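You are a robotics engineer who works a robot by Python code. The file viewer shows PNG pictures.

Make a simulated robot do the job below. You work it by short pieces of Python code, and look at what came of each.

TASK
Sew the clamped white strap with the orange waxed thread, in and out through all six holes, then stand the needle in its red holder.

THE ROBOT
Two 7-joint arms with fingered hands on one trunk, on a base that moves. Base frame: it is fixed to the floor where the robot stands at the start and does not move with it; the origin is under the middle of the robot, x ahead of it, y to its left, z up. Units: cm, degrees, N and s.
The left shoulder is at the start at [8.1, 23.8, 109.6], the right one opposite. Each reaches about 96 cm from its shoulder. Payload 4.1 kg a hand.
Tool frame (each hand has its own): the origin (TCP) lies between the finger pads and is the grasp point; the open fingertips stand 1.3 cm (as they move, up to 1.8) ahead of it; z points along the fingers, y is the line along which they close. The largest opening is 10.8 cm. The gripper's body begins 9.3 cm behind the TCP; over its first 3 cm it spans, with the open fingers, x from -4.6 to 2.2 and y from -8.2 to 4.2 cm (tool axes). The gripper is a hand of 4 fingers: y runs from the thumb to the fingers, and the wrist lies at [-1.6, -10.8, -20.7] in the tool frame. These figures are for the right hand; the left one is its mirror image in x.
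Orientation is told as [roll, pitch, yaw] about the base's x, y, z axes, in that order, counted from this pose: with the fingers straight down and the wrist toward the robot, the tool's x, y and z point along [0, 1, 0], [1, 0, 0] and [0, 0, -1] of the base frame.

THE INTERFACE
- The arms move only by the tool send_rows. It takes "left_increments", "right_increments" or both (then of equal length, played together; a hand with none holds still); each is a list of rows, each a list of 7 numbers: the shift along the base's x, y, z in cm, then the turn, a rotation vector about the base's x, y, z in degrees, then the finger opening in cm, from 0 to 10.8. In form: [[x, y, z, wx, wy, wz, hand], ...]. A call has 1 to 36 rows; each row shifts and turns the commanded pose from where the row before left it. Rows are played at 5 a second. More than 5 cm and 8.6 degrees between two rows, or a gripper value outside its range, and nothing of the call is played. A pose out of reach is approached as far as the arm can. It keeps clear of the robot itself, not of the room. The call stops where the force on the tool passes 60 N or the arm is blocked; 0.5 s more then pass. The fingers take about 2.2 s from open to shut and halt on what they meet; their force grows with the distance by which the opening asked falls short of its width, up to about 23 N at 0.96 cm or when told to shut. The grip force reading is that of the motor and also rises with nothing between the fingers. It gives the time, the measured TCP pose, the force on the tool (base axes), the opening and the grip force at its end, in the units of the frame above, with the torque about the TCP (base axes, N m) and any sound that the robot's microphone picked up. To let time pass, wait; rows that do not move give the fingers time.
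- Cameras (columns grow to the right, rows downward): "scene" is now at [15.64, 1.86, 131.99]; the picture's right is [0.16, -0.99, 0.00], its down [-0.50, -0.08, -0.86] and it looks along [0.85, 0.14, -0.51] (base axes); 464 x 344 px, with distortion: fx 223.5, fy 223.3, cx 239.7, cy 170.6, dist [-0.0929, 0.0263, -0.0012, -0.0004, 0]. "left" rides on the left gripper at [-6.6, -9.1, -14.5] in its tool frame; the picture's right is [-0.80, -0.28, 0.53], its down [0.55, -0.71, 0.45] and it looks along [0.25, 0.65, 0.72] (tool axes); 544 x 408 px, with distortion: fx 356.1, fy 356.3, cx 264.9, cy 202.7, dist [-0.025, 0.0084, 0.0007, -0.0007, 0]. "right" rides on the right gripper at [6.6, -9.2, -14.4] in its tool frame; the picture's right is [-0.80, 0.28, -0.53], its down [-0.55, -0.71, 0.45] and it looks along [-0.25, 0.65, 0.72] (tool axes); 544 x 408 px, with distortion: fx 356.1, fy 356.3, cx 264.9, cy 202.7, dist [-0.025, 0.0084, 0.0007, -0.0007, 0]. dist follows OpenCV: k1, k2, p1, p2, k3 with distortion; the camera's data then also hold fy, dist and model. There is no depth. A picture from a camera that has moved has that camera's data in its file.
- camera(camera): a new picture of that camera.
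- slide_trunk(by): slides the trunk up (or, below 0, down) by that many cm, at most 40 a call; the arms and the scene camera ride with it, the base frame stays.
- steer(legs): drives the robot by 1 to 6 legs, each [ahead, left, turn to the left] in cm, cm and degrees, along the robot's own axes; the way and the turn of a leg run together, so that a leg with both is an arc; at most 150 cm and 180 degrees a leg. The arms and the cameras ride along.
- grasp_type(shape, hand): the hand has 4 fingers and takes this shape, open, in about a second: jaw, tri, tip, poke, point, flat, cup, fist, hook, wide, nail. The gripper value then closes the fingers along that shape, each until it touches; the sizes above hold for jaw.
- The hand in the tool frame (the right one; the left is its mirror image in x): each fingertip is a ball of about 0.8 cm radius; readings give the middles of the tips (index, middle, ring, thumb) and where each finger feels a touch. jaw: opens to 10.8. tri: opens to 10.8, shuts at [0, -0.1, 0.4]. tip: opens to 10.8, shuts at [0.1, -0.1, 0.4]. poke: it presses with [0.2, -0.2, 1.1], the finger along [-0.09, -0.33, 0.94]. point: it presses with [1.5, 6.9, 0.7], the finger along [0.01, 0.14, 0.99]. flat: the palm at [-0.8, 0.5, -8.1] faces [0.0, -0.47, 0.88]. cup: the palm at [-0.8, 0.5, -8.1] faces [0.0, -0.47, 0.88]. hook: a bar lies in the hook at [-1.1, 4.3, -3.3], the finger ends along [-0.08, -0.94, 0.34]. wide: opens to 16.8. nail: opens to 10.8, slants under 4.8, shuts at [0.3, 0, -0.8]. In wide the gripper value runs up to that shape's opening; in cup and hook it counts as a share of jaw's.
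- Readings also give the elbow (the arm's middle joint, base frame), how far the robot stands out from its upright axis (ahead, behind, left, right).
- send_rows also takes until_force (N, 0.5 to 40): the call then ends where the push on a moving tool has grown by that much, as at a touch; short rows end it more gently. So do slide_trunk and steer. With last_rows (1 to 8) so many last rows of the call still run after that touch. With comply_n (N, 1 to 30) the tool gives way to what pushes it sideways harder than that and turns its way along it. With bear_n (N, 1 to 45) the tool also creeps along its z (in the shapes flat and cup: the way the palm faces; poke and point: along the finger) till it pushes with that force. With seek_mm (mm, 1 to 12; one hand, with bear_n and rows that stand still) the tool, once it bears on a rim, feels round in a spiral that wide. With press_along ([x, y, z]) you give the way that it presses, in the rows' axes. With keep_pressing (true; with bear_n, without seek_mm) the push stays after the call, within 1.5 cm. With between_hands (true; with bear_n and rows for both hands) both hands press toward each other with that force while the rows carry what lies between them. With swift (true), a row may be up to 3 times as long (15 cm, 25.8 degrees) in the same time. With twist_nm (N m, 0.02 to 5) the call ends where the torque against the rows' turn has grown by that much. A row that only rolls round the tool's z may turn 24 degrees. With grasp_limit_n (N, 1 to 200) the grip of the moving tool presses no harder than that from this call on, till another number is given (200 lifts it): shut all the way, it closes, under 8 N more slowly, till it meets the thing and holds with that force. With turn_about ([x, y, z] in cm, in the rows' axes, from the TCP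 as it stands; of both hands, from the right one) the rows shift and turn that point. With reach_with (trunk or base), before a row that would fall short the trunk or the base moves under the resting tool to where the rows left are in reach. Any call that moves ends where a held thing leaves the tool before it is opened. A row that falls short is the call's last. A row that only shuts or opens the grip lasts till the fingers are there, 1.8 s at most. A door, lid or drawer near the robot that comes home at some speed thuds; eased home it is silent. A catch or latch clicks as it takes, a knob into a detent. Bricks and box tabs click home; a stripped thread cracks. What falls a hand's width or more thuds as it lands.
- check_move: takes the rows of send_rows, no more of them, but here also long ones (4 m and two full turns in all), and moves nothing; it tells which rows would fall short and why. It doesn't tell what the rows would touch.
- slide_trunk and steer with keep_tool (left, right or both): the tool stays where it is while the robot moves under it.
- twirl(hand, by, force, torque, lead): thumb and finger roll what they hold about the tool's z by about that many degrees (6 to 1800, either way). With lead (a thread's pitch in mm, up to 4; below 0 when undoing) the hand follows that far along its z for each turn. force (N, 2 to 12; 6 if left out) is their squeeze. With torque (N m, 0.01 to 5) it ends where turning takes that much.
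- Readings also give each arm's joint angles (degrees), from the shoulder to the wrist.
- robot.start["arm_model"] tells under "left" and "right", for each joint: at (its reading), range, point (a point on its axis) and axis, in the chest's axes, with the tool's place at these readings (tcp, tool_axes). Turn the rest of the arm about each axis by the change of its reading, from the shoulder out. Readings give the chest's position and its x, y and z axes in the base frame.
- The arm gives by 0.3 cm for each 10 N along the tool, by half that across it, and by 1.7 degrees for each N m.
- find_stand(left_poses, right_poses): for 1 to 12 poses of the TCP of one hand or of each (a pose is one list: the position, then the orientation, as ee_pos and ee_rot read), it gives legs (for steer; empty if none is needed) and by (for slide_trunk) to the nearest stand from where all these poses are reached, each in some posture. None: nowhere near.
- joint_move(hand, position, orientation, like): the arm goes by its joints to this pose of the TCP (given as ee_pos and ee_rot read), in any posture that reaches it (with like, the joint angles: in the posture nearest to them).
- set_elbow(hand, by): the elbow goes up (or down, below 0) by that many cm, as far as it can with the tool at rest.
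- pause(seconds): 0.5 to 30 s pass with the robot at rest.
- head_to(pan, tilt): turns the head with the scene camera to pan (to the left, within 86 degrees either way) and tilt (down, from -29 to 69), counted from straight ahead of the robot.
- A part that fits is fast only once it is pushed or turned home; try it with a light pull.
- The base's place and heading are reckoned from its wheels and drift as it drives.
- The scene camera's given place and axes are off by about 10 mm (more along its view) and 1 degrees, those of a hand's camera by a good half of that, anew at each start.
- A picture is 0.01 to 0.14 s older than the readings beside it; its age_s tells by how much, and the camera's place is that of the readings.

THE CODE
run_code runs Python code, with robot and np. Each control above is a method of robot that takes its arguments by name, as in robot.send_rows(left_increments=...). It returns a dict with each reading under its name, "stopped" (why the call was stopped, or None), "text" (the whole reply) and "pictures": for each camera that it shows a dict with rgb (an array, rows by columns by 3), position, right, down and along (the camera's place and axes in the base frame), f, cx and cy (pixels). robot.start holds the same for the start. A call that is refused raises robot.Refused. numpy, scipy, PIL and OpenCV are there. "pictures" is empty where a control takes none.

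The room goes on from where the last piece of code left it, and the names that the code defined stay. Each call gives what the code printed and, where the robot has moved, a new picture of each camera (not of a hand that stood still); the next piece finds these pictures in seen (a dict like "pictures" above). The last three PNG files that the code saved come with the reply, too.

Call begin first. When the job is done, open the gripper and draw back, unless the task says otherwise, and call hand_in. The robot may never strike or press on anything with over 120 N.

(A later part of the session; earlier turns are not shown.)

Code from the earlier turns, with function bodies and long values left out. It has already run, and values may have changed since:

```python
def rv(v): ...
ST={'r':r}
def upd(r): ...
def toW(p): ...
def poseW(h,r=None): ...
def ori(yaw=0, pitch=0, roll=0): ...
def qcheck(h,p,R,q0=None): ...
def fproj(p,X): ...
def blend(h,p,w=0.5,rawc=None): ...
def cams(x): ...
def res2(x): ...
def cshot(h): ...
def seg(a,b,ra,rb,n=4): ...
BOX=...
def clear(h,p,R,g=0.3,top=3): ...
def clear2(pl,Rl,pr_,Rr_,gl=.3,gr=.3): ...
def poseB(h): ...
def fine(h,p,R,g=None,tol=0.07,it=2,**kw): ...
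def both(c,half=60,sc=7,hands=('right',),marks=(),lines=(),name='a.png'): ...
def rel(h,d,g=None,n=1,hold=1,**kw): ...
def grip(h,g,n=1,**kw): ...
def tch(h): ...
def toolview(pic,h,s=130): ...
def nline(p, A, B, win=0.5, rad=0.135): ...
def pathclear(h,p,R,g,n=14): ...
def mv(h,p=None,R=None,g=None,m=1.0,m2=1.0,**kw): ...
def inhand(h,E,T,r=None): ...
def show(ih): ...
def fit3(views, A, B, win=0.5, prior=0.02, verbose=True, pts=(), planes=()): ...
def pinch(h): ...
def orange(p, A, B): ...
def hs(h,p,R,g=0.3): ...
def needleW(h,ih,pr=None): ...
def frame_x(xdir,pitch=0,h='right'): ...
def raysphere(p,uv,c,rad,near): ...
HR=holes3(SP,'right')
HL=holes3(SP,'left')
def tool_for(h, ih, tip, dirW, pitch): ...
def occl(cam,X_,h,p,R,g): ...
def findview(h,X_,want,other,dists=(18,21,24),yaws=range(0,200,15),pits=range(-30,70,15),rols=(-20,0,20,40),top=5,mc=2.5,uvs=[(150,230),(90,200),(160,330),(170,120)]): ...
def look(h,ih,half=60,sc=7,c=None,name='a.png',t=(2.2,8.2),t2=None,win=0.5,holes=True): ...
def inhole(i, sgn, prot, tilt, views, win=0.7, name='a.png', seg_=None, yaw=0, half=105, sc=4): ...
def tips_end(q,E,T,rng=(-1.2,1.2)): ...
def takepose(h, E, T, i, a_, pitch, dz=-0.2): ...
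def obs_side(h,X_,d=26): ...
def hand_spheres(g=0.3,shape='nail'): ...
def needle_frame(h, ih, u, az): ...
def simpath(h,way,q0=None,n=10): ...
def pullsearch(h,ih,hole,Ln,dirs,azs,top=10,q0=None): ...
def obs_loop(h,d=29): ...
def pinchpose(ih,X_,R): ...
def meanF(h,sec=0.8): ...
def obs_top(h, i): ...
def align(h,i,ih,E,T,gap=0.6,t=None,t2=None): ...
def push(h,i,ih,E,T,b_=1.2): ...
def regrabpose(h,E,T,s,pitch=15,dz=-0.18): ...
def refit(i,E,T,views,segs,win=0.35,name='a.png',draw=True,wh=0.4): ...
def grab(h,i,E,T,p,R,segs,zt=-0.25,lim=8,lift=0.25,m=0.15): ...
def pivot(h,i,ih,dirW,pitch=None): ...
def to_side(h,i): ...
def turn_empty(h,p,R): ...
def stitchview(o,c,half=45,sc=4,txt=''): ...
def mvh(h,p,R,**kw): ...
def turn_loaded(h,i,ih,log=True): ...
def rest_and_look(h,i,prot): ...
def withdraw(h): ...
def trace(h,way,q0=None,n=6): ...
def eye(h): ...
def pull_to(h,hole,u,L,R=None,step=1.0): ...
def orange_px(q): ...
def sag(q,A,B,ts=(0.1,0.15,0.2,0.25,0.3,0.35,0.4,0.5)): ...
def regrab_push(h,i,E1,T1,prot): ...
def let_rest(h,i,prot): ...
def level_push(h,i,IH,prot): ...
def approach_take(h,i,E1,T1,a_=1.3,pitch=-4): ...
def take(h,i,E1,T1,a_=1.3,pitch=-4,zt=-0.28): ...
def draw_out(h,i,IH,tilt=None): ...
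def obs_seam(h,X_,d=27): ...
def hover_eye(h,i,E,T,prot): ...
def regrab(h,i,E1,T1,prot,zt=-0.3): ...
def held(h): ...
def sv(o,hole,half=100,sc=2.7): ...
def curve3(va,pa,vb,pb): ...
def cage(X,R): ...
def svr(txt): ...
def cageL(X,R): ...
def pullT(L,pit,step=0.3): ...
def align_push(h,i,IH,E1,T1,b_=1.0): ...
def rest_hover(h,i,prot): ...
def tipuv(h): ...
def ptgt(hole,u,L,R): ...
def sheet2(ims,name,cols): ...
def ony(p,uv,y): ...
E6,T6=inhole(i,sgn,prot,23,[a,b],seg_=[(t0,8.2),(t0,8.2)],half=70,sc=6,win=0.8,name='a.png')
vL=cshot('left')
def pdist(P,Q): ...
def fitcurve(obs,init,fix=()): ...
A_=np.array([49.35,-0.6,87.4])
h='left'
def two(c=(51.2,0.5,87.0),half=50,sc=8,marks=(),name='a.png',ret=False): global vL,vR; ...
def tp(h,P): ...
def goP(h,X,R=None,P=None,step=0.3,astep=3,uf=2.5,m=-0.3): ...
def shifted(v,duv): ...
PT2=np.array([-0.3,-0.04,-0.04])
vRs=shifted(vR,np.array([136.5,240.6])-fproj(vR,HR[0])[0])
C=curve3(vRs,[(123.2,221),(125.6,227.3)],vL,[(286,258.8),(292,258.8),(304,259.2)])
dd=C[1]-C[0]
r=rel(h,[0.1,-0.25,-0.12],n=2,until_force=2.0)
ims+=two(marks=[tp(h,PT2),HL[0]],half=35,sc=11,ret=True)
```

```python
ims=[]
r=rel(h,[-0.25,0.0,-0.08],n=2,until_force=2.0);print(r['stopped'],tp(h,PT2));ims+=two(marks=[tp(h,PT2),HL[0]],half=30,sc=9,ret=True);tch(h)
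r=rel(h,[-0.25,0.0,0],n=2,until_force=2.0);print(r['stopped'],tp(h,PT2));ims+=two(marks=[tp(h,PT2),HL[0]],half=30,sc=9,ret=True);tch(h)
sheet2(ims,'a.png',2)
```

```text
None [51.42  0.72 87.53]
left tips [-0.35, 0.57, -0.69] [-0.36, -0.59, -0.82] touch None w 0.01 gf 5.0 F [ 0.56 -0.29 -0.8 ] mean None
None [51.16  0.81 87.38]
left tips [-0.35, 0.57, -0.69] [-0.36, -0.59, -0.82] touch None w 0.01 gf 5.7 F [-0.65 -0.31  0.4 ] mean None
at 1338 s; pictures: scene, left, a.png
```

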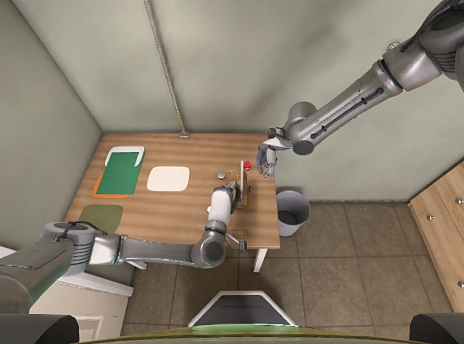

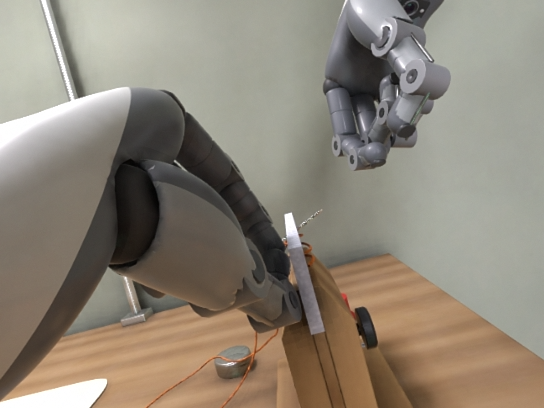

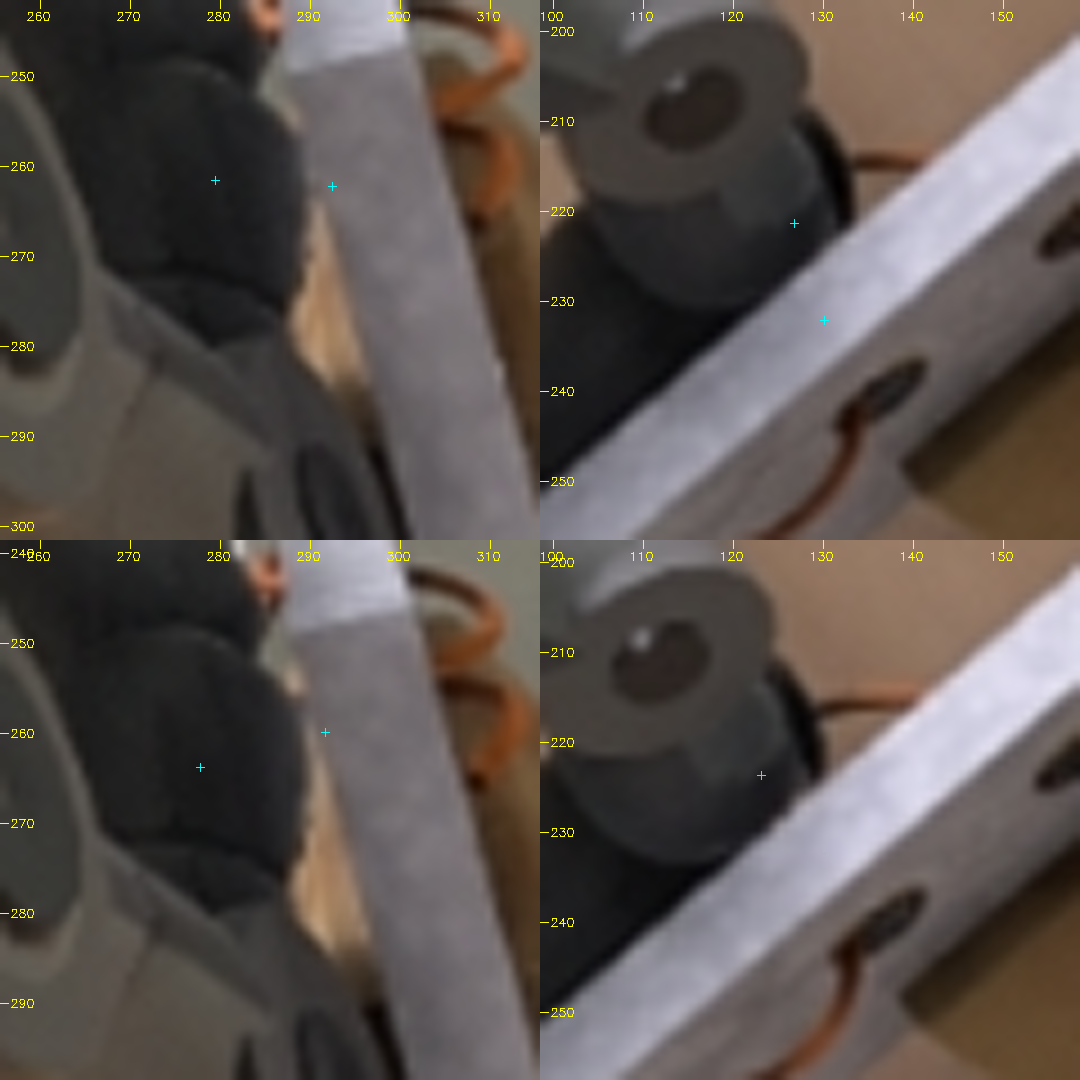

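```python
two(c=(50.4,-0.8,87.4),half=22,sc=18,marks=[A_,HR[0]])
Xs=np.array([50.4,-1.0,87.4]);PTr=np.array([0.28,0.03,-0.2])
pl_,Rl=poseW('left')
for yaw,pit,rol in [(-90,-75,0),(-90,-70,0),(-75,-72,0),(-105,-72,0),(-90,-80,0),(-60,-70,0)]:
    R=ori(yaw,pit,rol);p=Xs-R@PTr
    print(yaw,pit,R[:,2].round(2),clear('right',p,R,0.7,3),clear2(pl_,Rl,p,R,0.1,0.7),qcheck('right',p,R))
print(ST['r']['right_joint angles'],[j['range'] for j in robot.start['arm_model']['right']['joints']] if 'joints' in robot.start['arm_model']['right'] else robot.start['arm_model']['right'].keys())
```

```text
-90 -75 [-0.    0.97 -0.26] [(-0.32, 'strap'), (-0.08, 'clampT'), (0.16, 'clampM')] (1.05, (0, 10)) (array([  85.,   30., -131.,  104.,  137.,    9.,  120.]), np.float64(0.0), 16, array([ 46.67, -31.25, 134.68]))
-90 -70 [-0.    0.94 -0.34] [(-0.43, 'strap'), (0.02, 'clampT'), (0.35, 'clampM')] (0.95, (0, 10)) (array([  90.,   24., -137.,  105.,  143.,   11.,  122.]), np.float64(0.0), 10, array([ 47.48, -26.65, 137.24]))
-75 -72 [-0.25  0.92 -0.31] [(-0.37, 'strap'), (-0.04, 'clampT'), (0.24, 'clampM')] (0.98, (0, 10)) (array([  72.,   39., -112.,  102.,  100.,  -18.,  134.]), np.float64(0.0), 35, array([ 43.46, -38.59, 129.25]))
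-105 -72 [ 0.25  0.92 -0.31] [(-0.41, 'strap'), (0.02, 'clampT'), (0.35, 'clampM')] (0.98, (0, 10)) (array([  91.,   22., -138.,  108.,  157.,   25.,  122.]), np.float64(0.0), 7, array([ 47.58, -24.81, 136.81]))
-90 -80 [-0.    0.98 -0.17] [(-0.21, 'strap'), (-0.18, 'clampT'), (-0.02, 'clampM')] (1.16, (0, 10)) (array([  77.,   36., -124.,  103.,  130.,    5.,  119.]), np.float64(0.0), 23, array([ 45.01, -35.78, 131.49]))
-60 -70 [-0.47  0.81 -0.34] [(-0.41, 'strap'), (-0.06, 'clampT'), (0.2, 'clampM')] (0.94, (0, 10)) (array([ 59.,  39., -89.,  95.,  98., -47., 114.]), np.float64(0.0), 49, array([ 40.42, -39.99, 122.5 ]))
[92.3, 35.8, -130.2, 101.9, 88.8, -12.7, 66.5] dict_keys(['at', 'range', 'point', 'axis', 'slides', 'tcp', 'tool_axes'])
at 1338 s; pictures: a.png
```

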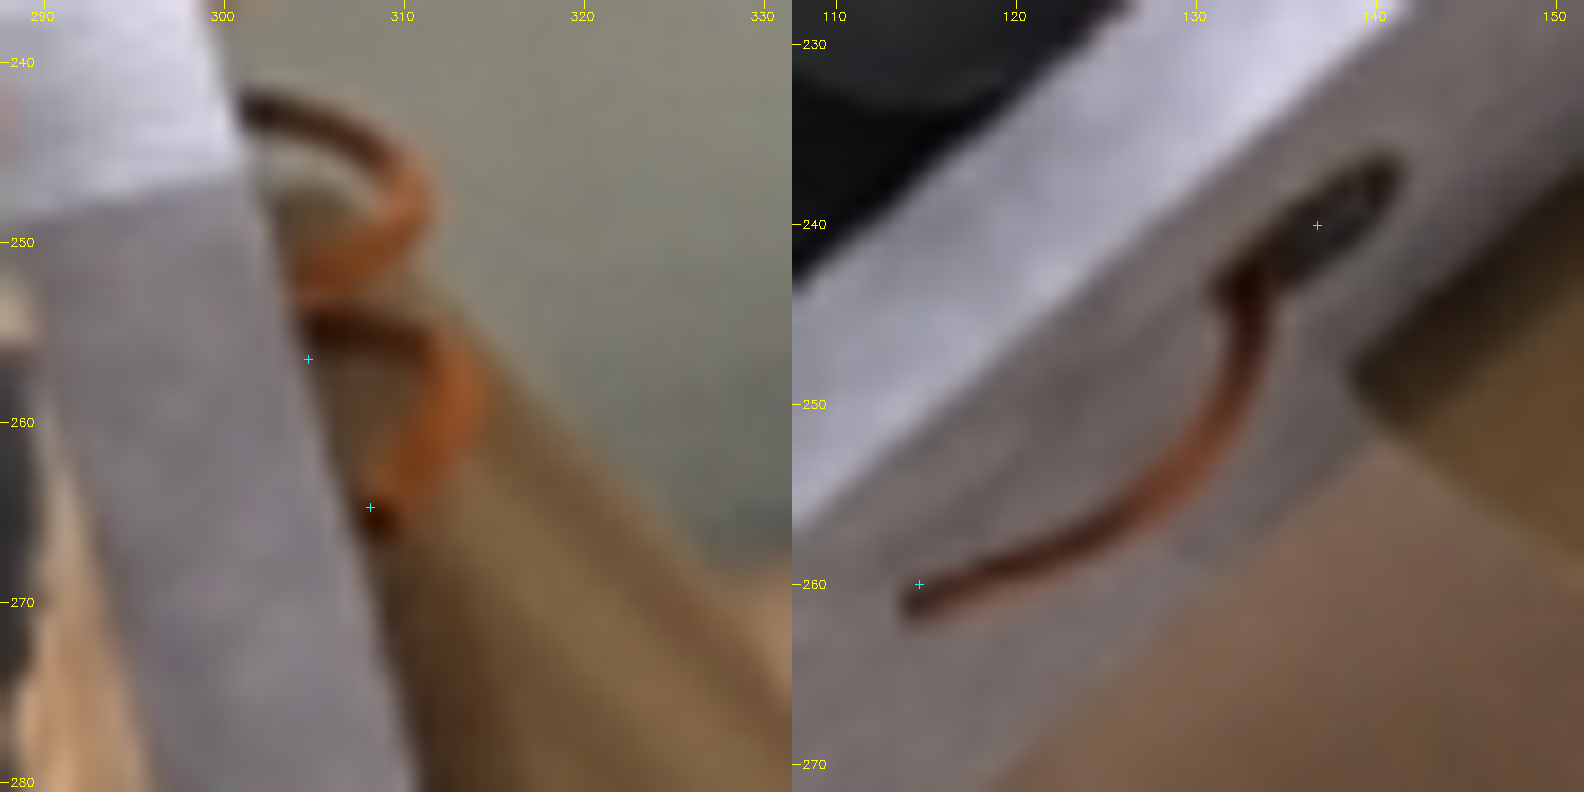

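```python
vRs=shifted(vR,np.array([136.3,240.4])-fproj(vR,HR[0])[0]);vLs=shifted(vL,[0,0.3])
C=curve3(vRs,[(118,259.8),(124,257.6),(128.5,254.5),(132,249.5),(133.2,244)],vLs,[(308.5,265.5),(311,263),(312.7,259.5),(312.5,257),(310,255.3),(305,254.6)])
R3=ori(-78,-76,0);Xs=np.array([50.35,-1.0,87.42]);p3=Xs-R3@PTr
way=[(np.array([54,-10,93.]),ori(-15,-40,10)),(np.array([53,-9,91.]),ori(-50,-60,0)),(p3-4*R3[:,2],R3),(p3-2*R3[:,2],R3)]
trace('right',way)
```

```text
(118, 259.8) [49.54 -0.73 87.39] [0.0, 0.0]
(124, 257.6) [49.9  -0.88 87.42] [0.01, 0.01]
(128.5, 254.5) [50.2  -0.9  87.36] [0.01, 0.01]
(132, 249.5) [50.52 -0.75 87.14] [0.0, 0.0]
(133.2, 244) [50.86 -0.68 87.54] [0.0, 0.0]
[ 54. -10.  93.] q [  78.   46. -106.  106.   79.  -45.   92.] margin 22 err 0.0 q6 [-20, -26, -31, -36, -41, -45] el [ 43. -41. 135.] [(7.53, 'needle')]
[53. -9. 91.] q [ 65.  45. -90.  97.  97. -56. 106.] margin 40 err 0.0 q6 [-48, -50, -52, -54, -55, -56] el [ 41. -43. 128.] [(8.08, 'knob')]
[51. -5. 88.] q [ 48.  47. -80. 102.  91. -40. 128.] margin 42 err 0.0 q6 [-54, -52, -49, -46, -43, -40] el [ 35. -46. 120.] [(3.47, 'knob')]
[50. -3. 88.] q [ 45.  45. -76. 102.  86. -43. 130.] margin 42 err 0.0 q6 [-40, -41, -42, -42, -43, -43] el [ 34. -45. 118.] [(1.68, 'strap')]
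at 1338 s; pictures: none, as the robot has not moved
```

```python
Xs=np.array([50.35,-0.98,87.43]);p3=Xs-R3@PTr
way=way[:2]+[(p3-4*R3[:,2],R3),(p3-1.6*R3[:,2],R3)]
for k,(p_,R_) in enumerate(way): mv('right',p_,R_,g=0.8,step=2 if k<3 else 0.8,m=0.8,m2=1.0)
fine('right',*way[-1],it=1);tch('right');tch('left');print(tp('left',PT2),tp('right',PTr))
two(c=(50.4,-1.5,87.4),half=40,sc=10,marks=[A_,HR[0],Xs,tp('right',PTr)])
```

```text
right tips [0.32, 1.15, -0.66] [0.12, -1.34, -0.86] touch None w 0.81 gf 0.0 F [0.24 0.27 0.2 ] mean None
left tips [-0.35, 0.57, -0.69] [-0.36, -0.59, -0.82] touch None w 0.01 gf 4.7 F [-0.15  0.33 -0.4 ] mean None
[51.15  0.82 87.37] [50.59 -2.37 87.82]
at 1345 s; pictures: scene, right, a.png
```

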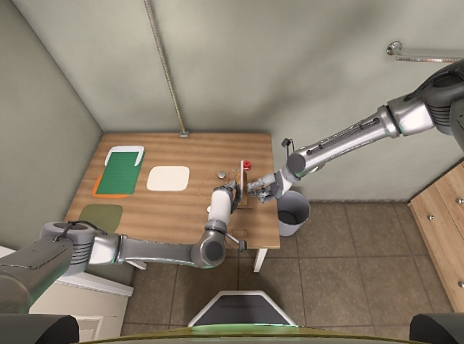

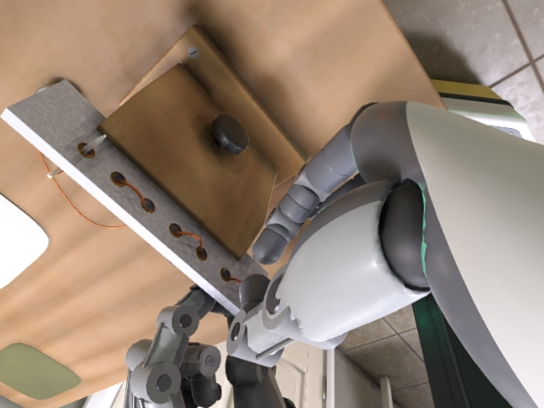

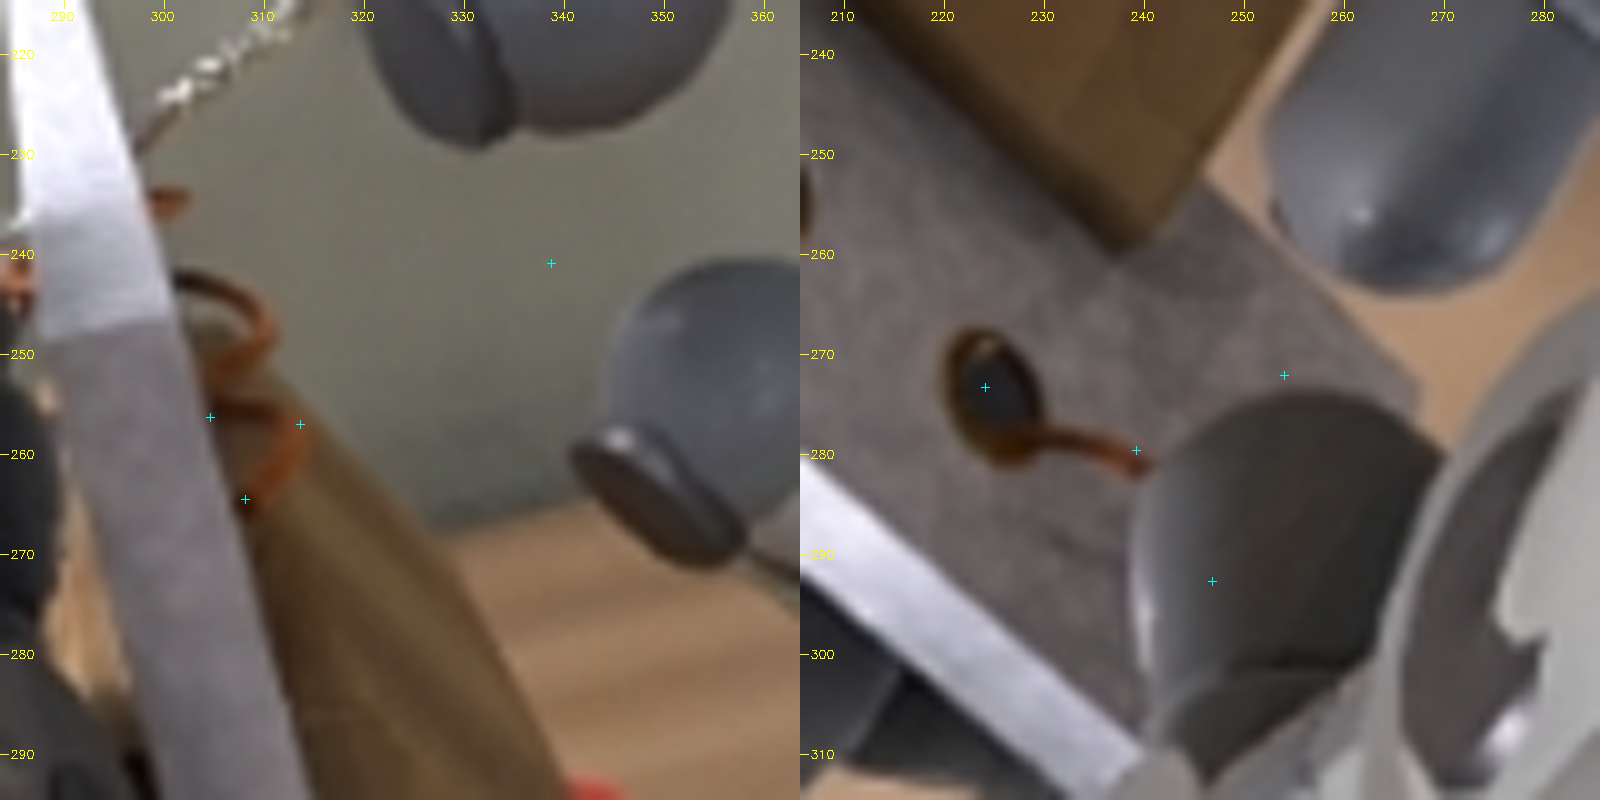

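```python
for yaw,pit,phi in [(-85,-85,25),(-90,-85,25),(-85,-86,30),(-80,-85,20)]:
    R=rv([0,phi,0])@ori(yaw,pit,0);p=Xs-R@PTr
    print(yaw,pit,phi,R[:,2].round(2),R[:,1].round(2),clear('right',p,R,0.6,4),qcheck('right',p,R))
R4=rv([0,27,0])@ori(-86,-85,0);p4=Xs-R4@PTr
mv('right',p4-2.0*R4[:,2],R4,g=0.5,step=0.8,astep=4,m=0.5);mv('right',p4-0.9*R4[:,2],R4,step=0.5,m=0.2,m2=0.5);fine('right',p4-0.9*R4[:,2],R4,it=1);tch('right')
two(c=(50.4,-1.5,87.4),half=40,sc=10,marks=[A_,HR[0],Xs,tp('right',PTr)]);print(tp('right',PTr),tp('left',PT2))
```

```text
-85 -85 25 [-0.12  0.99 -0.04] [-0.41 -0.09 -0.91] [(-0.11, 'strap'), (0.05, 'clampT'), (0.36, 'clampM'), (0.9, 'clamp')] (array([ 43.,  38., -68.,  88., 113., -55., 127.]), np.float64(0.0), 45, array([ 34.1 , -42.24, 114.82]))
-90 -85 25 [-0.04  1.   -0.08] [-0.42 -0.09 -0.9 ] [(-0.12, 'strap'), (0.1, 'clampT'), (0.45, 'clampM'), (1.12, 'clamp')] (array([ 46.,  41., -75.,  93., 114., -46., 132.]), np.float64(0.0), 40, array([ 35.05, -43.32, 116.99]))
-85 -86 30 [-0.11  0.99 -0.02] [-0.49 -0.07 -0.87] [(-0.09, 'strap'), (0.13, 'clampT'), (0.51, 'clampM'), (1.11, 'clamp')] (array([ 41.,  37., -64.,  84., 115., -60., 127.]), np.float64(0.0), 45, array([ 33.71, -41.41, 113.71]))
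-80 -85 20 [-0.19  0.98 -0.02] [-0.33 -0.09 -0.94] [(-0.11, 'strap'), (-0.07, 'clampT'), (0.12, 'clampM'), (0.5, 'clamp')] (array([ 41.,  37., -66.,  86., 111., -58., 120.]), np.float64(0.0), 52, array([ 33.77, -41.72, 114.02]))
right tips [0.31, 1.13, -0.69] [0.21, -1.11, -0.77] touch None w 0.44 gf 0.1 F [0.04 0.3  0.7 ] mean None
[50.45 -1.77 87.49] [51.15  0.8  87.37]
at 1348 s; pictures: scene, right, a.png
```

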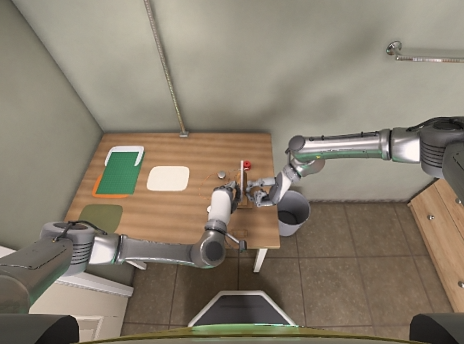

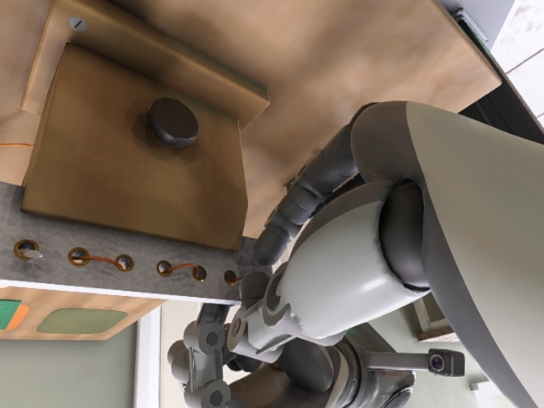

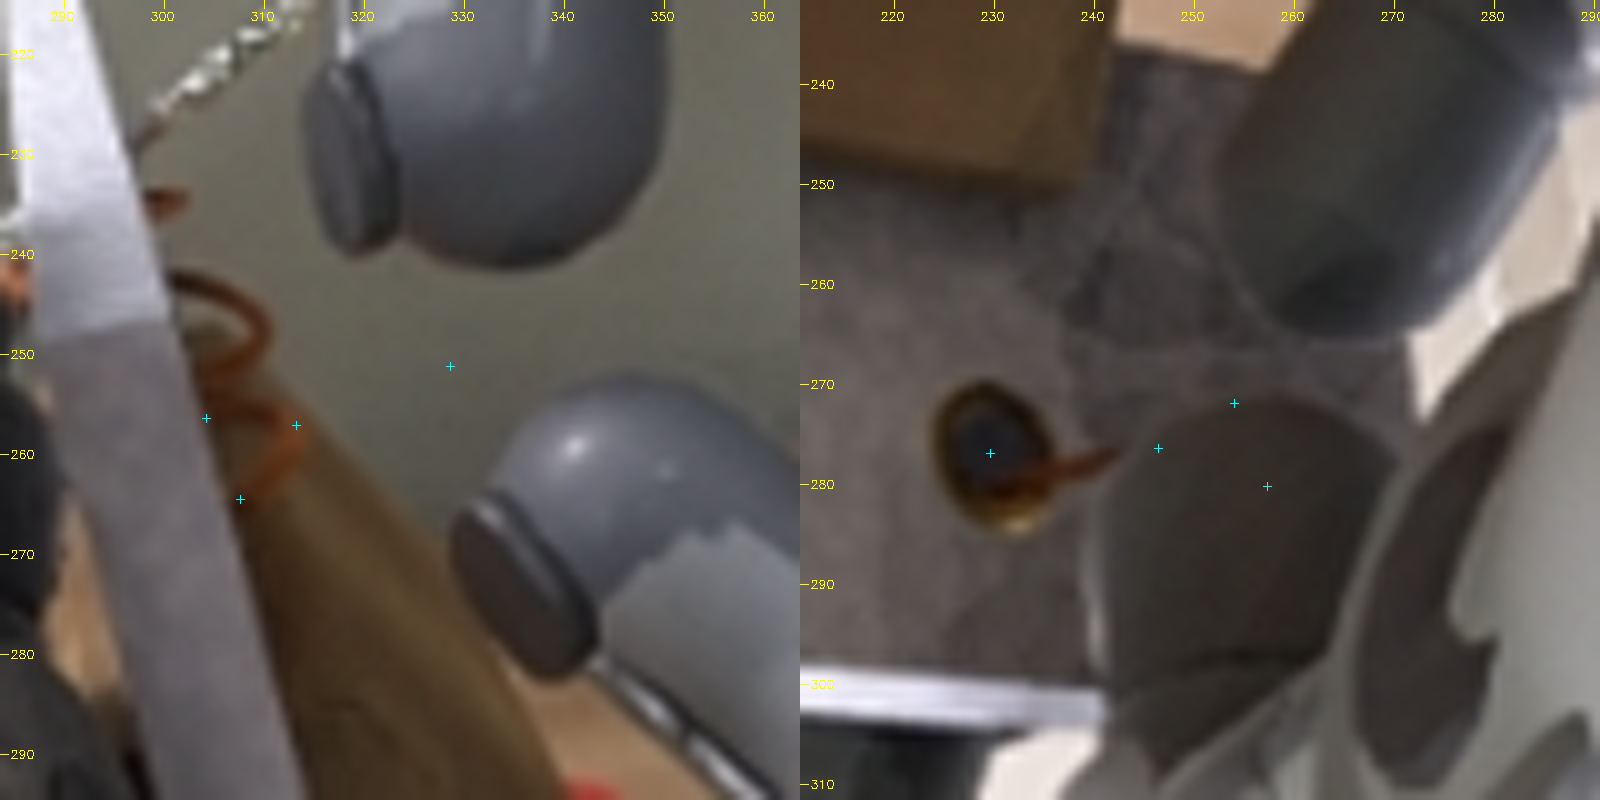

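```python
r=rel('right',[-0.08,0.72,-0.08],n=4,until_force=1.8);print(r['stopped'],tp('right',PTr));tch('right')
two(c=(50.4,-1.2,87.4),half=35,sc=12,marks=[A_,HR[0],Xs,tp('right',PTr)])
```

```text
None [50.4  -1.11 87.4 ]
right tips [0.31, 1.13, -0.69] [0.21, -1.11, -0.77] touch None w 0.44 gf 0.1 F [ 0.18 -0.84 -0.1 ] mean None
at 1349 s; pictures: scene, right, a.png
```

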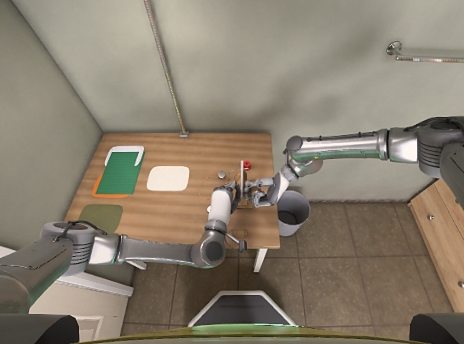

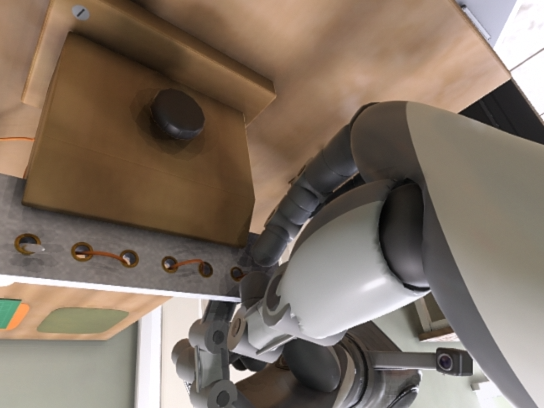

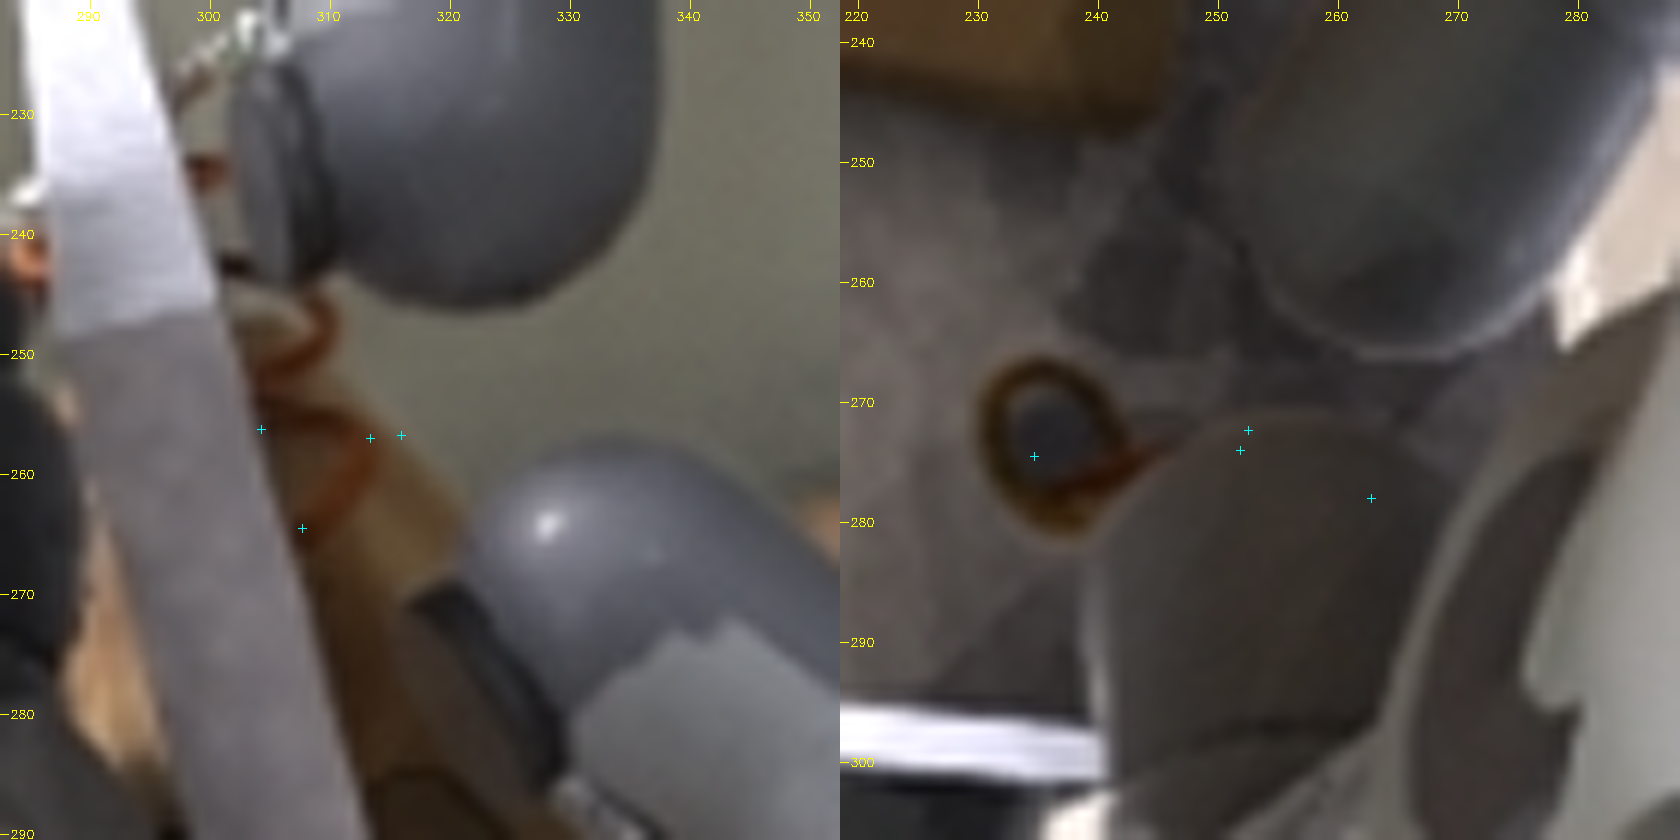

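```python
r=rel('right',[0,0.13,0],n=1,until_force=1.8);print(r['stopped'],tp('right',PTr))
ims=two(c=(50.4,-1.2,87.4),half=35,sc=8,ret=True)
grip('right',0,3,grasp_limit_n=5);tch('right')
ims+=two(c=(50.4,-1.2,87.4),half=35,sc=8,ret=True);sheet2(ims,'a.png',2)
```

```text
None [50.37 -0.91 87.38]
right tips [0.31, 0.48, -0.66] [0.33, -0.47, -0.83] touch None w 0.0 gf 4.8 F [-0.66  0.3  -0.2 ] mean [ 0.18  0.2  -0.17]
at 1351 s; pictures: scene, right, a.png
```

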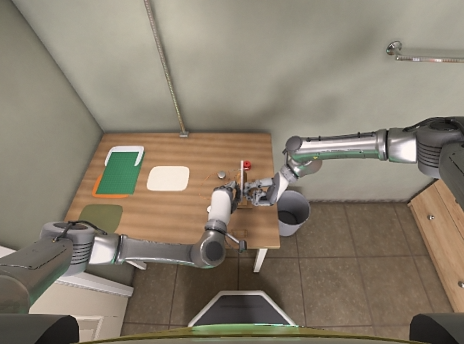

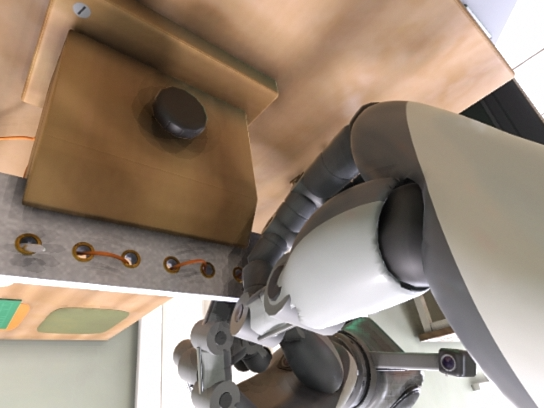

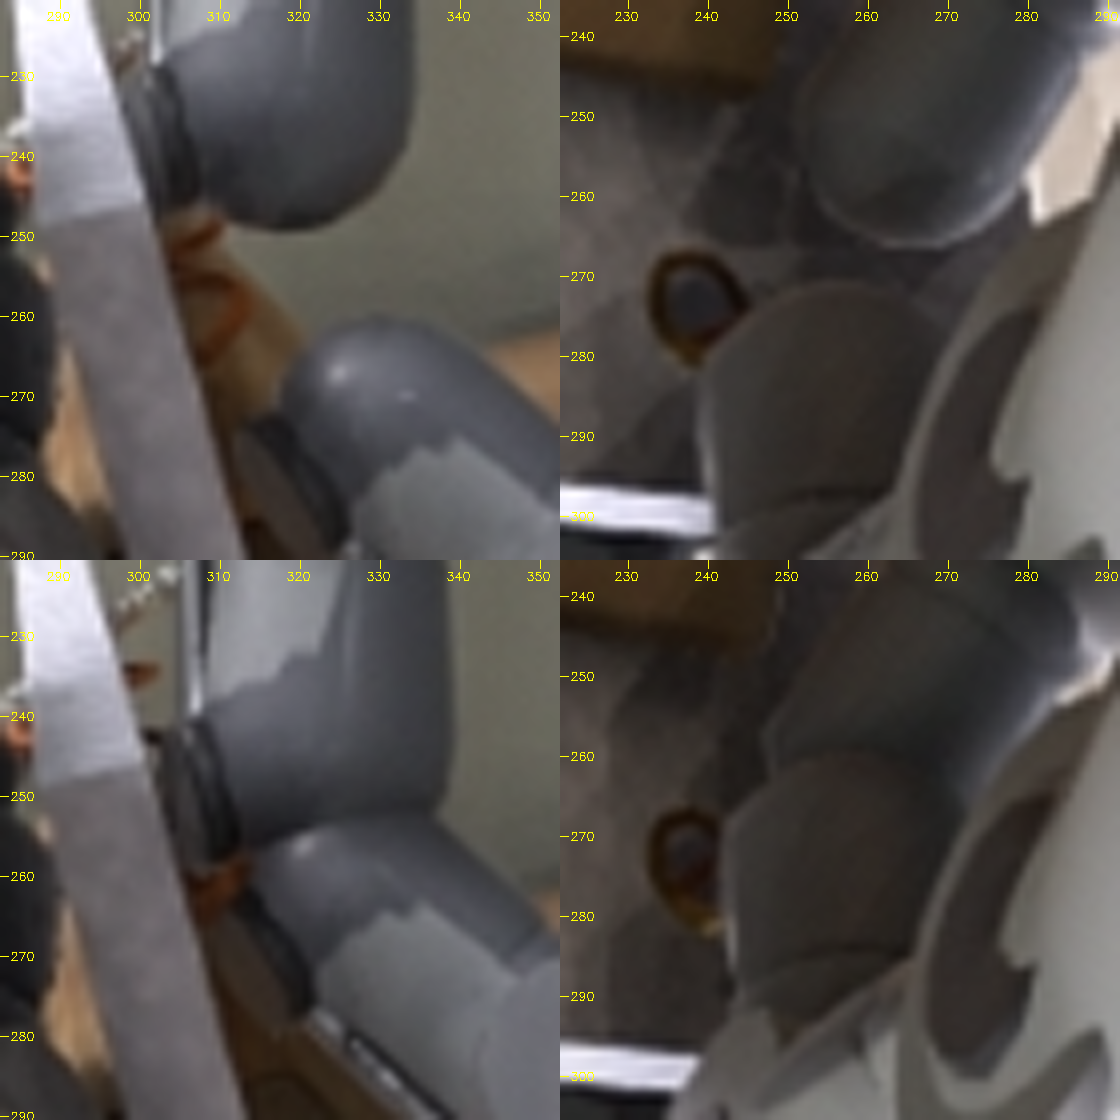

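```python
grip('left',0.8,1);ims=two(c=(50.4,-1.2,87.4),half=35,sc=7,ret=True)
r=rel('right',[-0.2,-0.32,0],n=2,until_force=2.5);print(r['stopped'],tp('right',PTr));tch('right')
ims+=two(c=(50.4,-1.2,87.4),half=35,sc=7,ret=True);sheet2(ims,'a.png',2)
```

```text
None [50.05 -1.23 87.43]
right tips [0.31, 0.48, -0.66] [0.33, -0.54, -0.83] touch None w 0.0 gf 5.2 F [-0.47  0.27 -0.1 ] mean None
at 1353 s; pictures: scene, right, left, a.png
```

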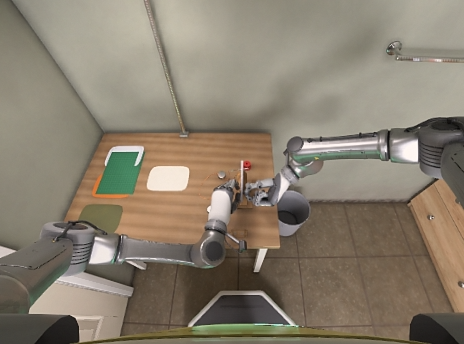

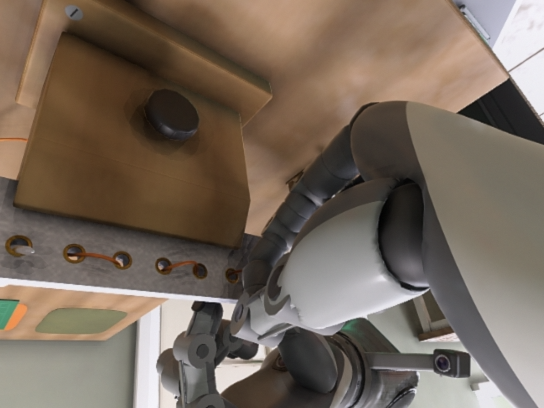

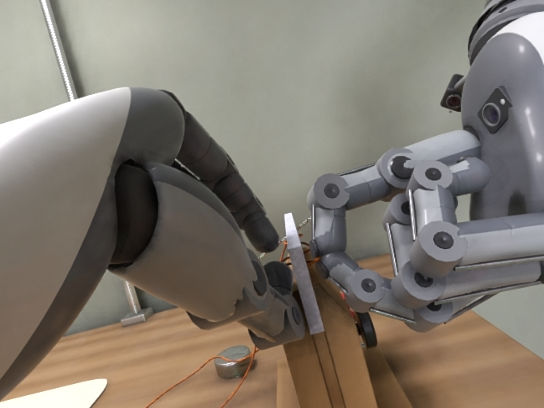

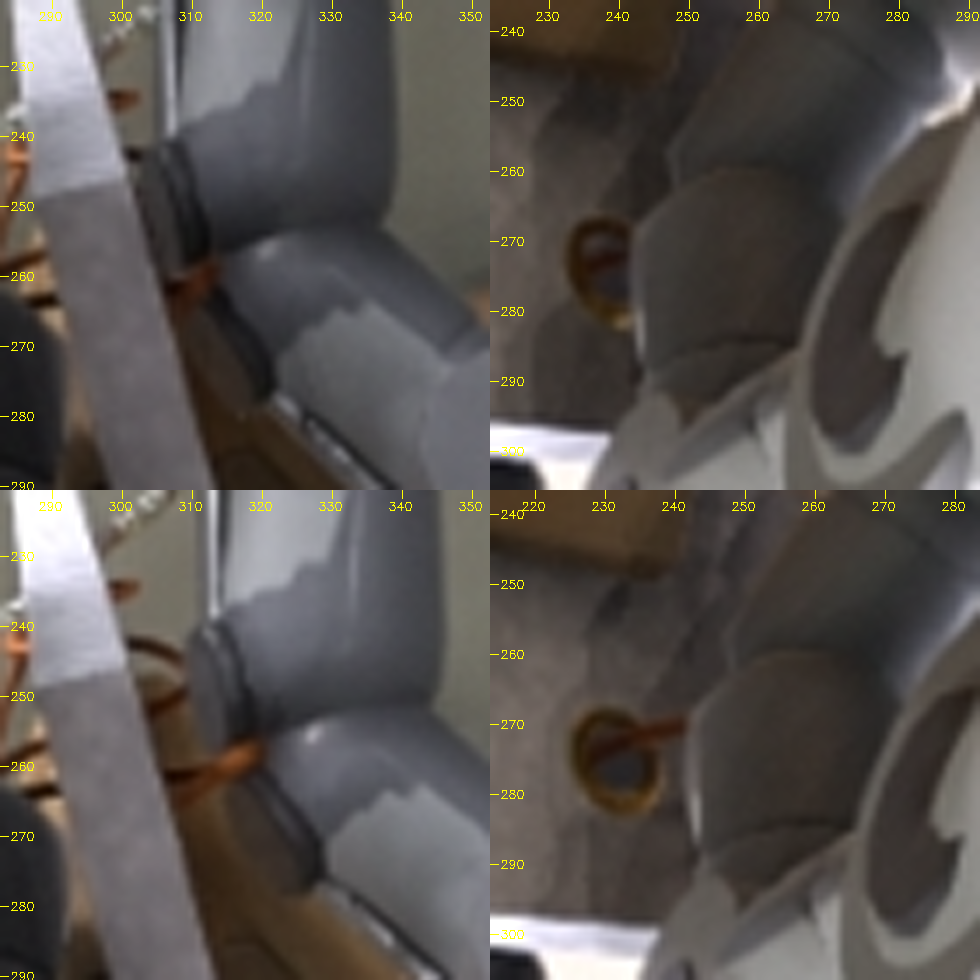

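```python
p,R=poseW('left');r=rel('left',-1.8*R[:,2]+[0,0.15,0],n=4,until_force=2.5);print(r['stopped'])
ims=two(c=(50.4,-0.7,87.4),half=40,sc=6,ret=True)
r=rel('right',[-0.3,-0.25,0],n=2,until_force=2.5);print(r['stopped'],tp('right',PTr));tch('right')
ims+=two(c=(50.4,-0.7,87.4),half=40,sc=6,ret=True);sheet2(ims,'a.png',2)
```

```text
None
None [50.01 -1.49 87.4 ]
right tips [0.31, 0.48, -0.66] [0.32, -0.5, -0.81] touch None w 0.0 gf 5.3 F [ 0.08 -0.11 -0.1 ] mean None
at 1355 s; pictures: scene, right, left, a.png
```

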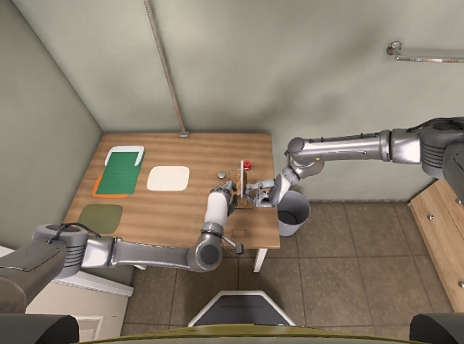

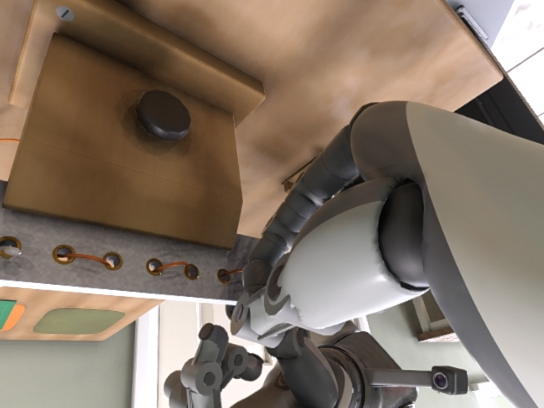

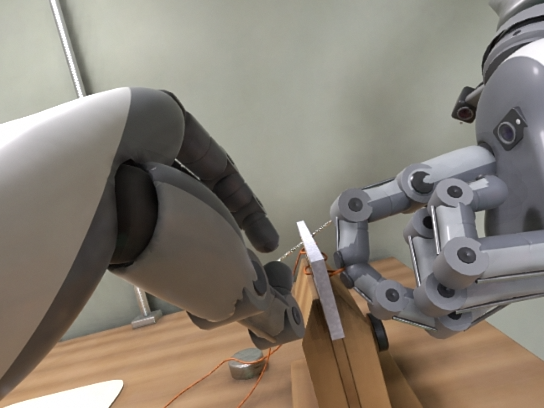

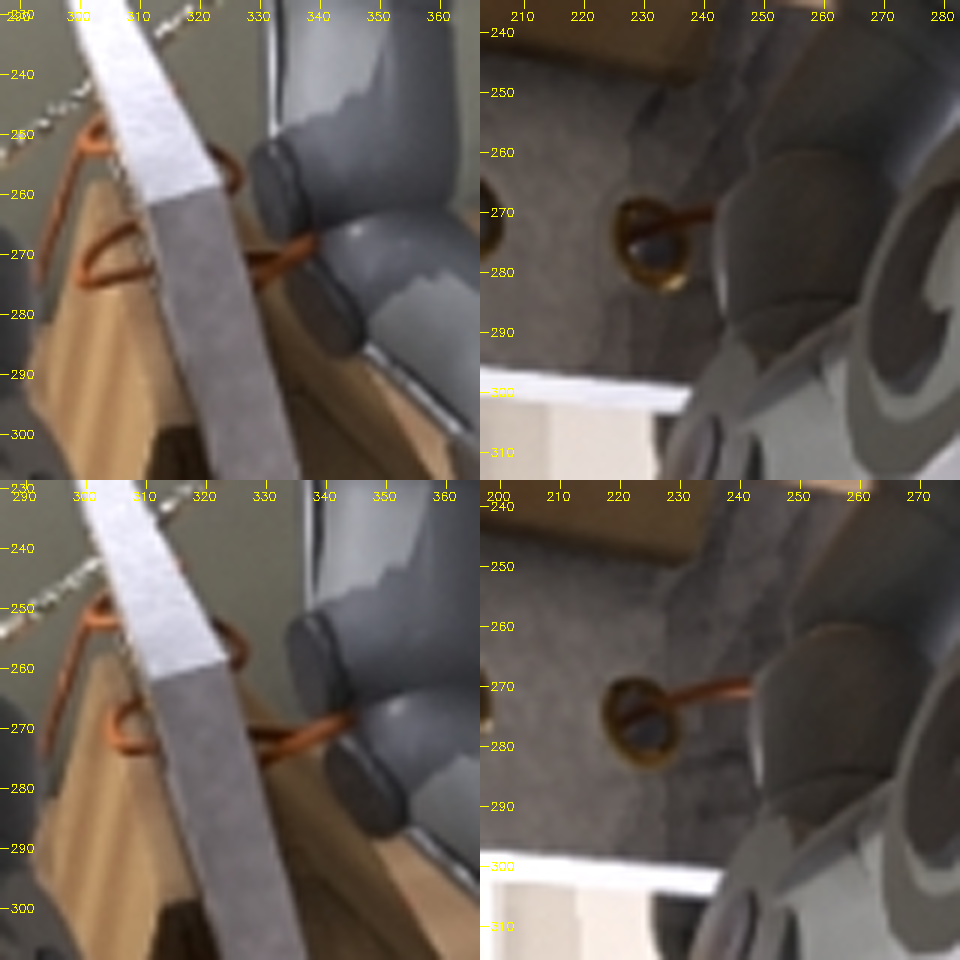

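```python
r=rel('right',[-0.25,-0.17,0],n=2,until_force=2.5);print(r['stopped'],tp('right',PTr));tch('right')
ims=two(c=(50.4,-0.7,87.4),half=40,sc=6,ret=True)
grip('right',0.6,1);upd(robot.pause(seconds=1.0))
p,R=poseW('right');r=rel('right',-2.5*R[:,2],n=5);upd(robot.pause(seconds=2.0))
ims+=two(c=(50.4,-0.7,87.4),half=40,sc=6,ret=True);sheet2(ims,'a.png',2)
```

```text
None [49.7 -1.8 87.4]
right tips [0.31, 0.48, -0.66] [0.29, -0.57, -0.95] touch None w 0.0 gf 5.3 F [-0.42  0.57 -0.1 ] mean None
at 1361 s; pictures: scene, right, a.png
```

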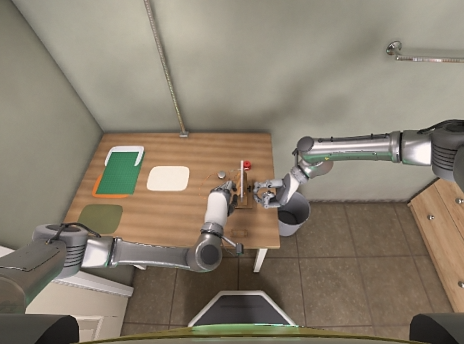

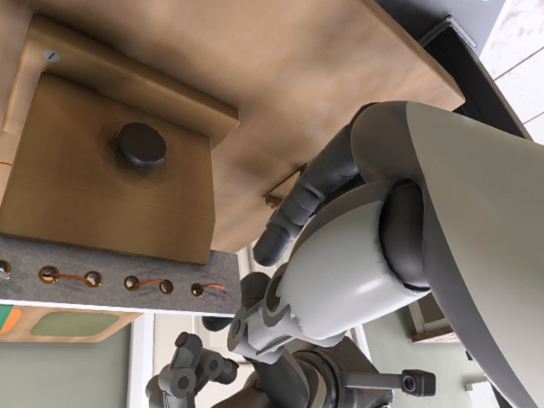

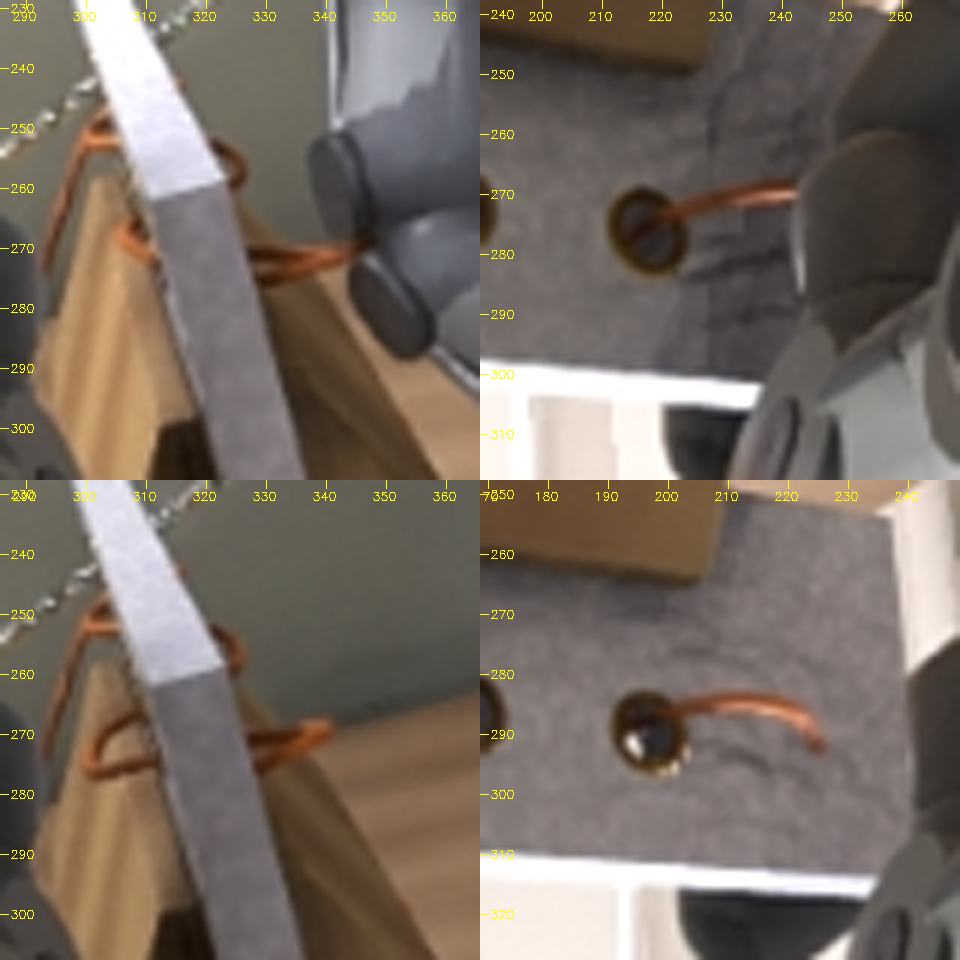

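```python
p,R=poseW('right');mv('right',p+[0.5,-4,2],R,g=1.4,step=2)
mv('right',[53,-9,92],ori(-50,-60,0),step=2);mv('right',[55,-9,95],ori(-15,-40,10),step=2)
po,Ro=obs_top('right',5);mv('right',po+[-2,-2,2],Ro,step=2);mv('right',po,Ro,step=1.5)
p,R=poseW('left');mv('left',p+[-1,4,3],R,g=1.3,step=1.5,m=0.3)
mv('left',[55,9,93],ori(-5,25,0),step=2)
h='left';o='right';i=5;prot=2.5
del BOX['needle']
E1,T1=hover_eye(h,i,E6,T6,prot)
```

```text
[(1.93, 'clampM'), (2.25, 'clamp'), (2.54, 'clampT')]
  view 23.2 [ 0.1  -0.04];  view 25.0 [0.04 0.07];
  view 23.3 [-0.02  0.  ];  view 25.1 [0.   0.01];
tilt 23.1 yaw -6.5 off hole [ 0.08 -0.   -0.03] prot 2.57
c [0.02 0.08 1.13] d [-0.97 -0.05  0.24] s 7.66 ang -13.7 yaw -2.8
at 1374 s; pictures: scene, right, left, b.png
```

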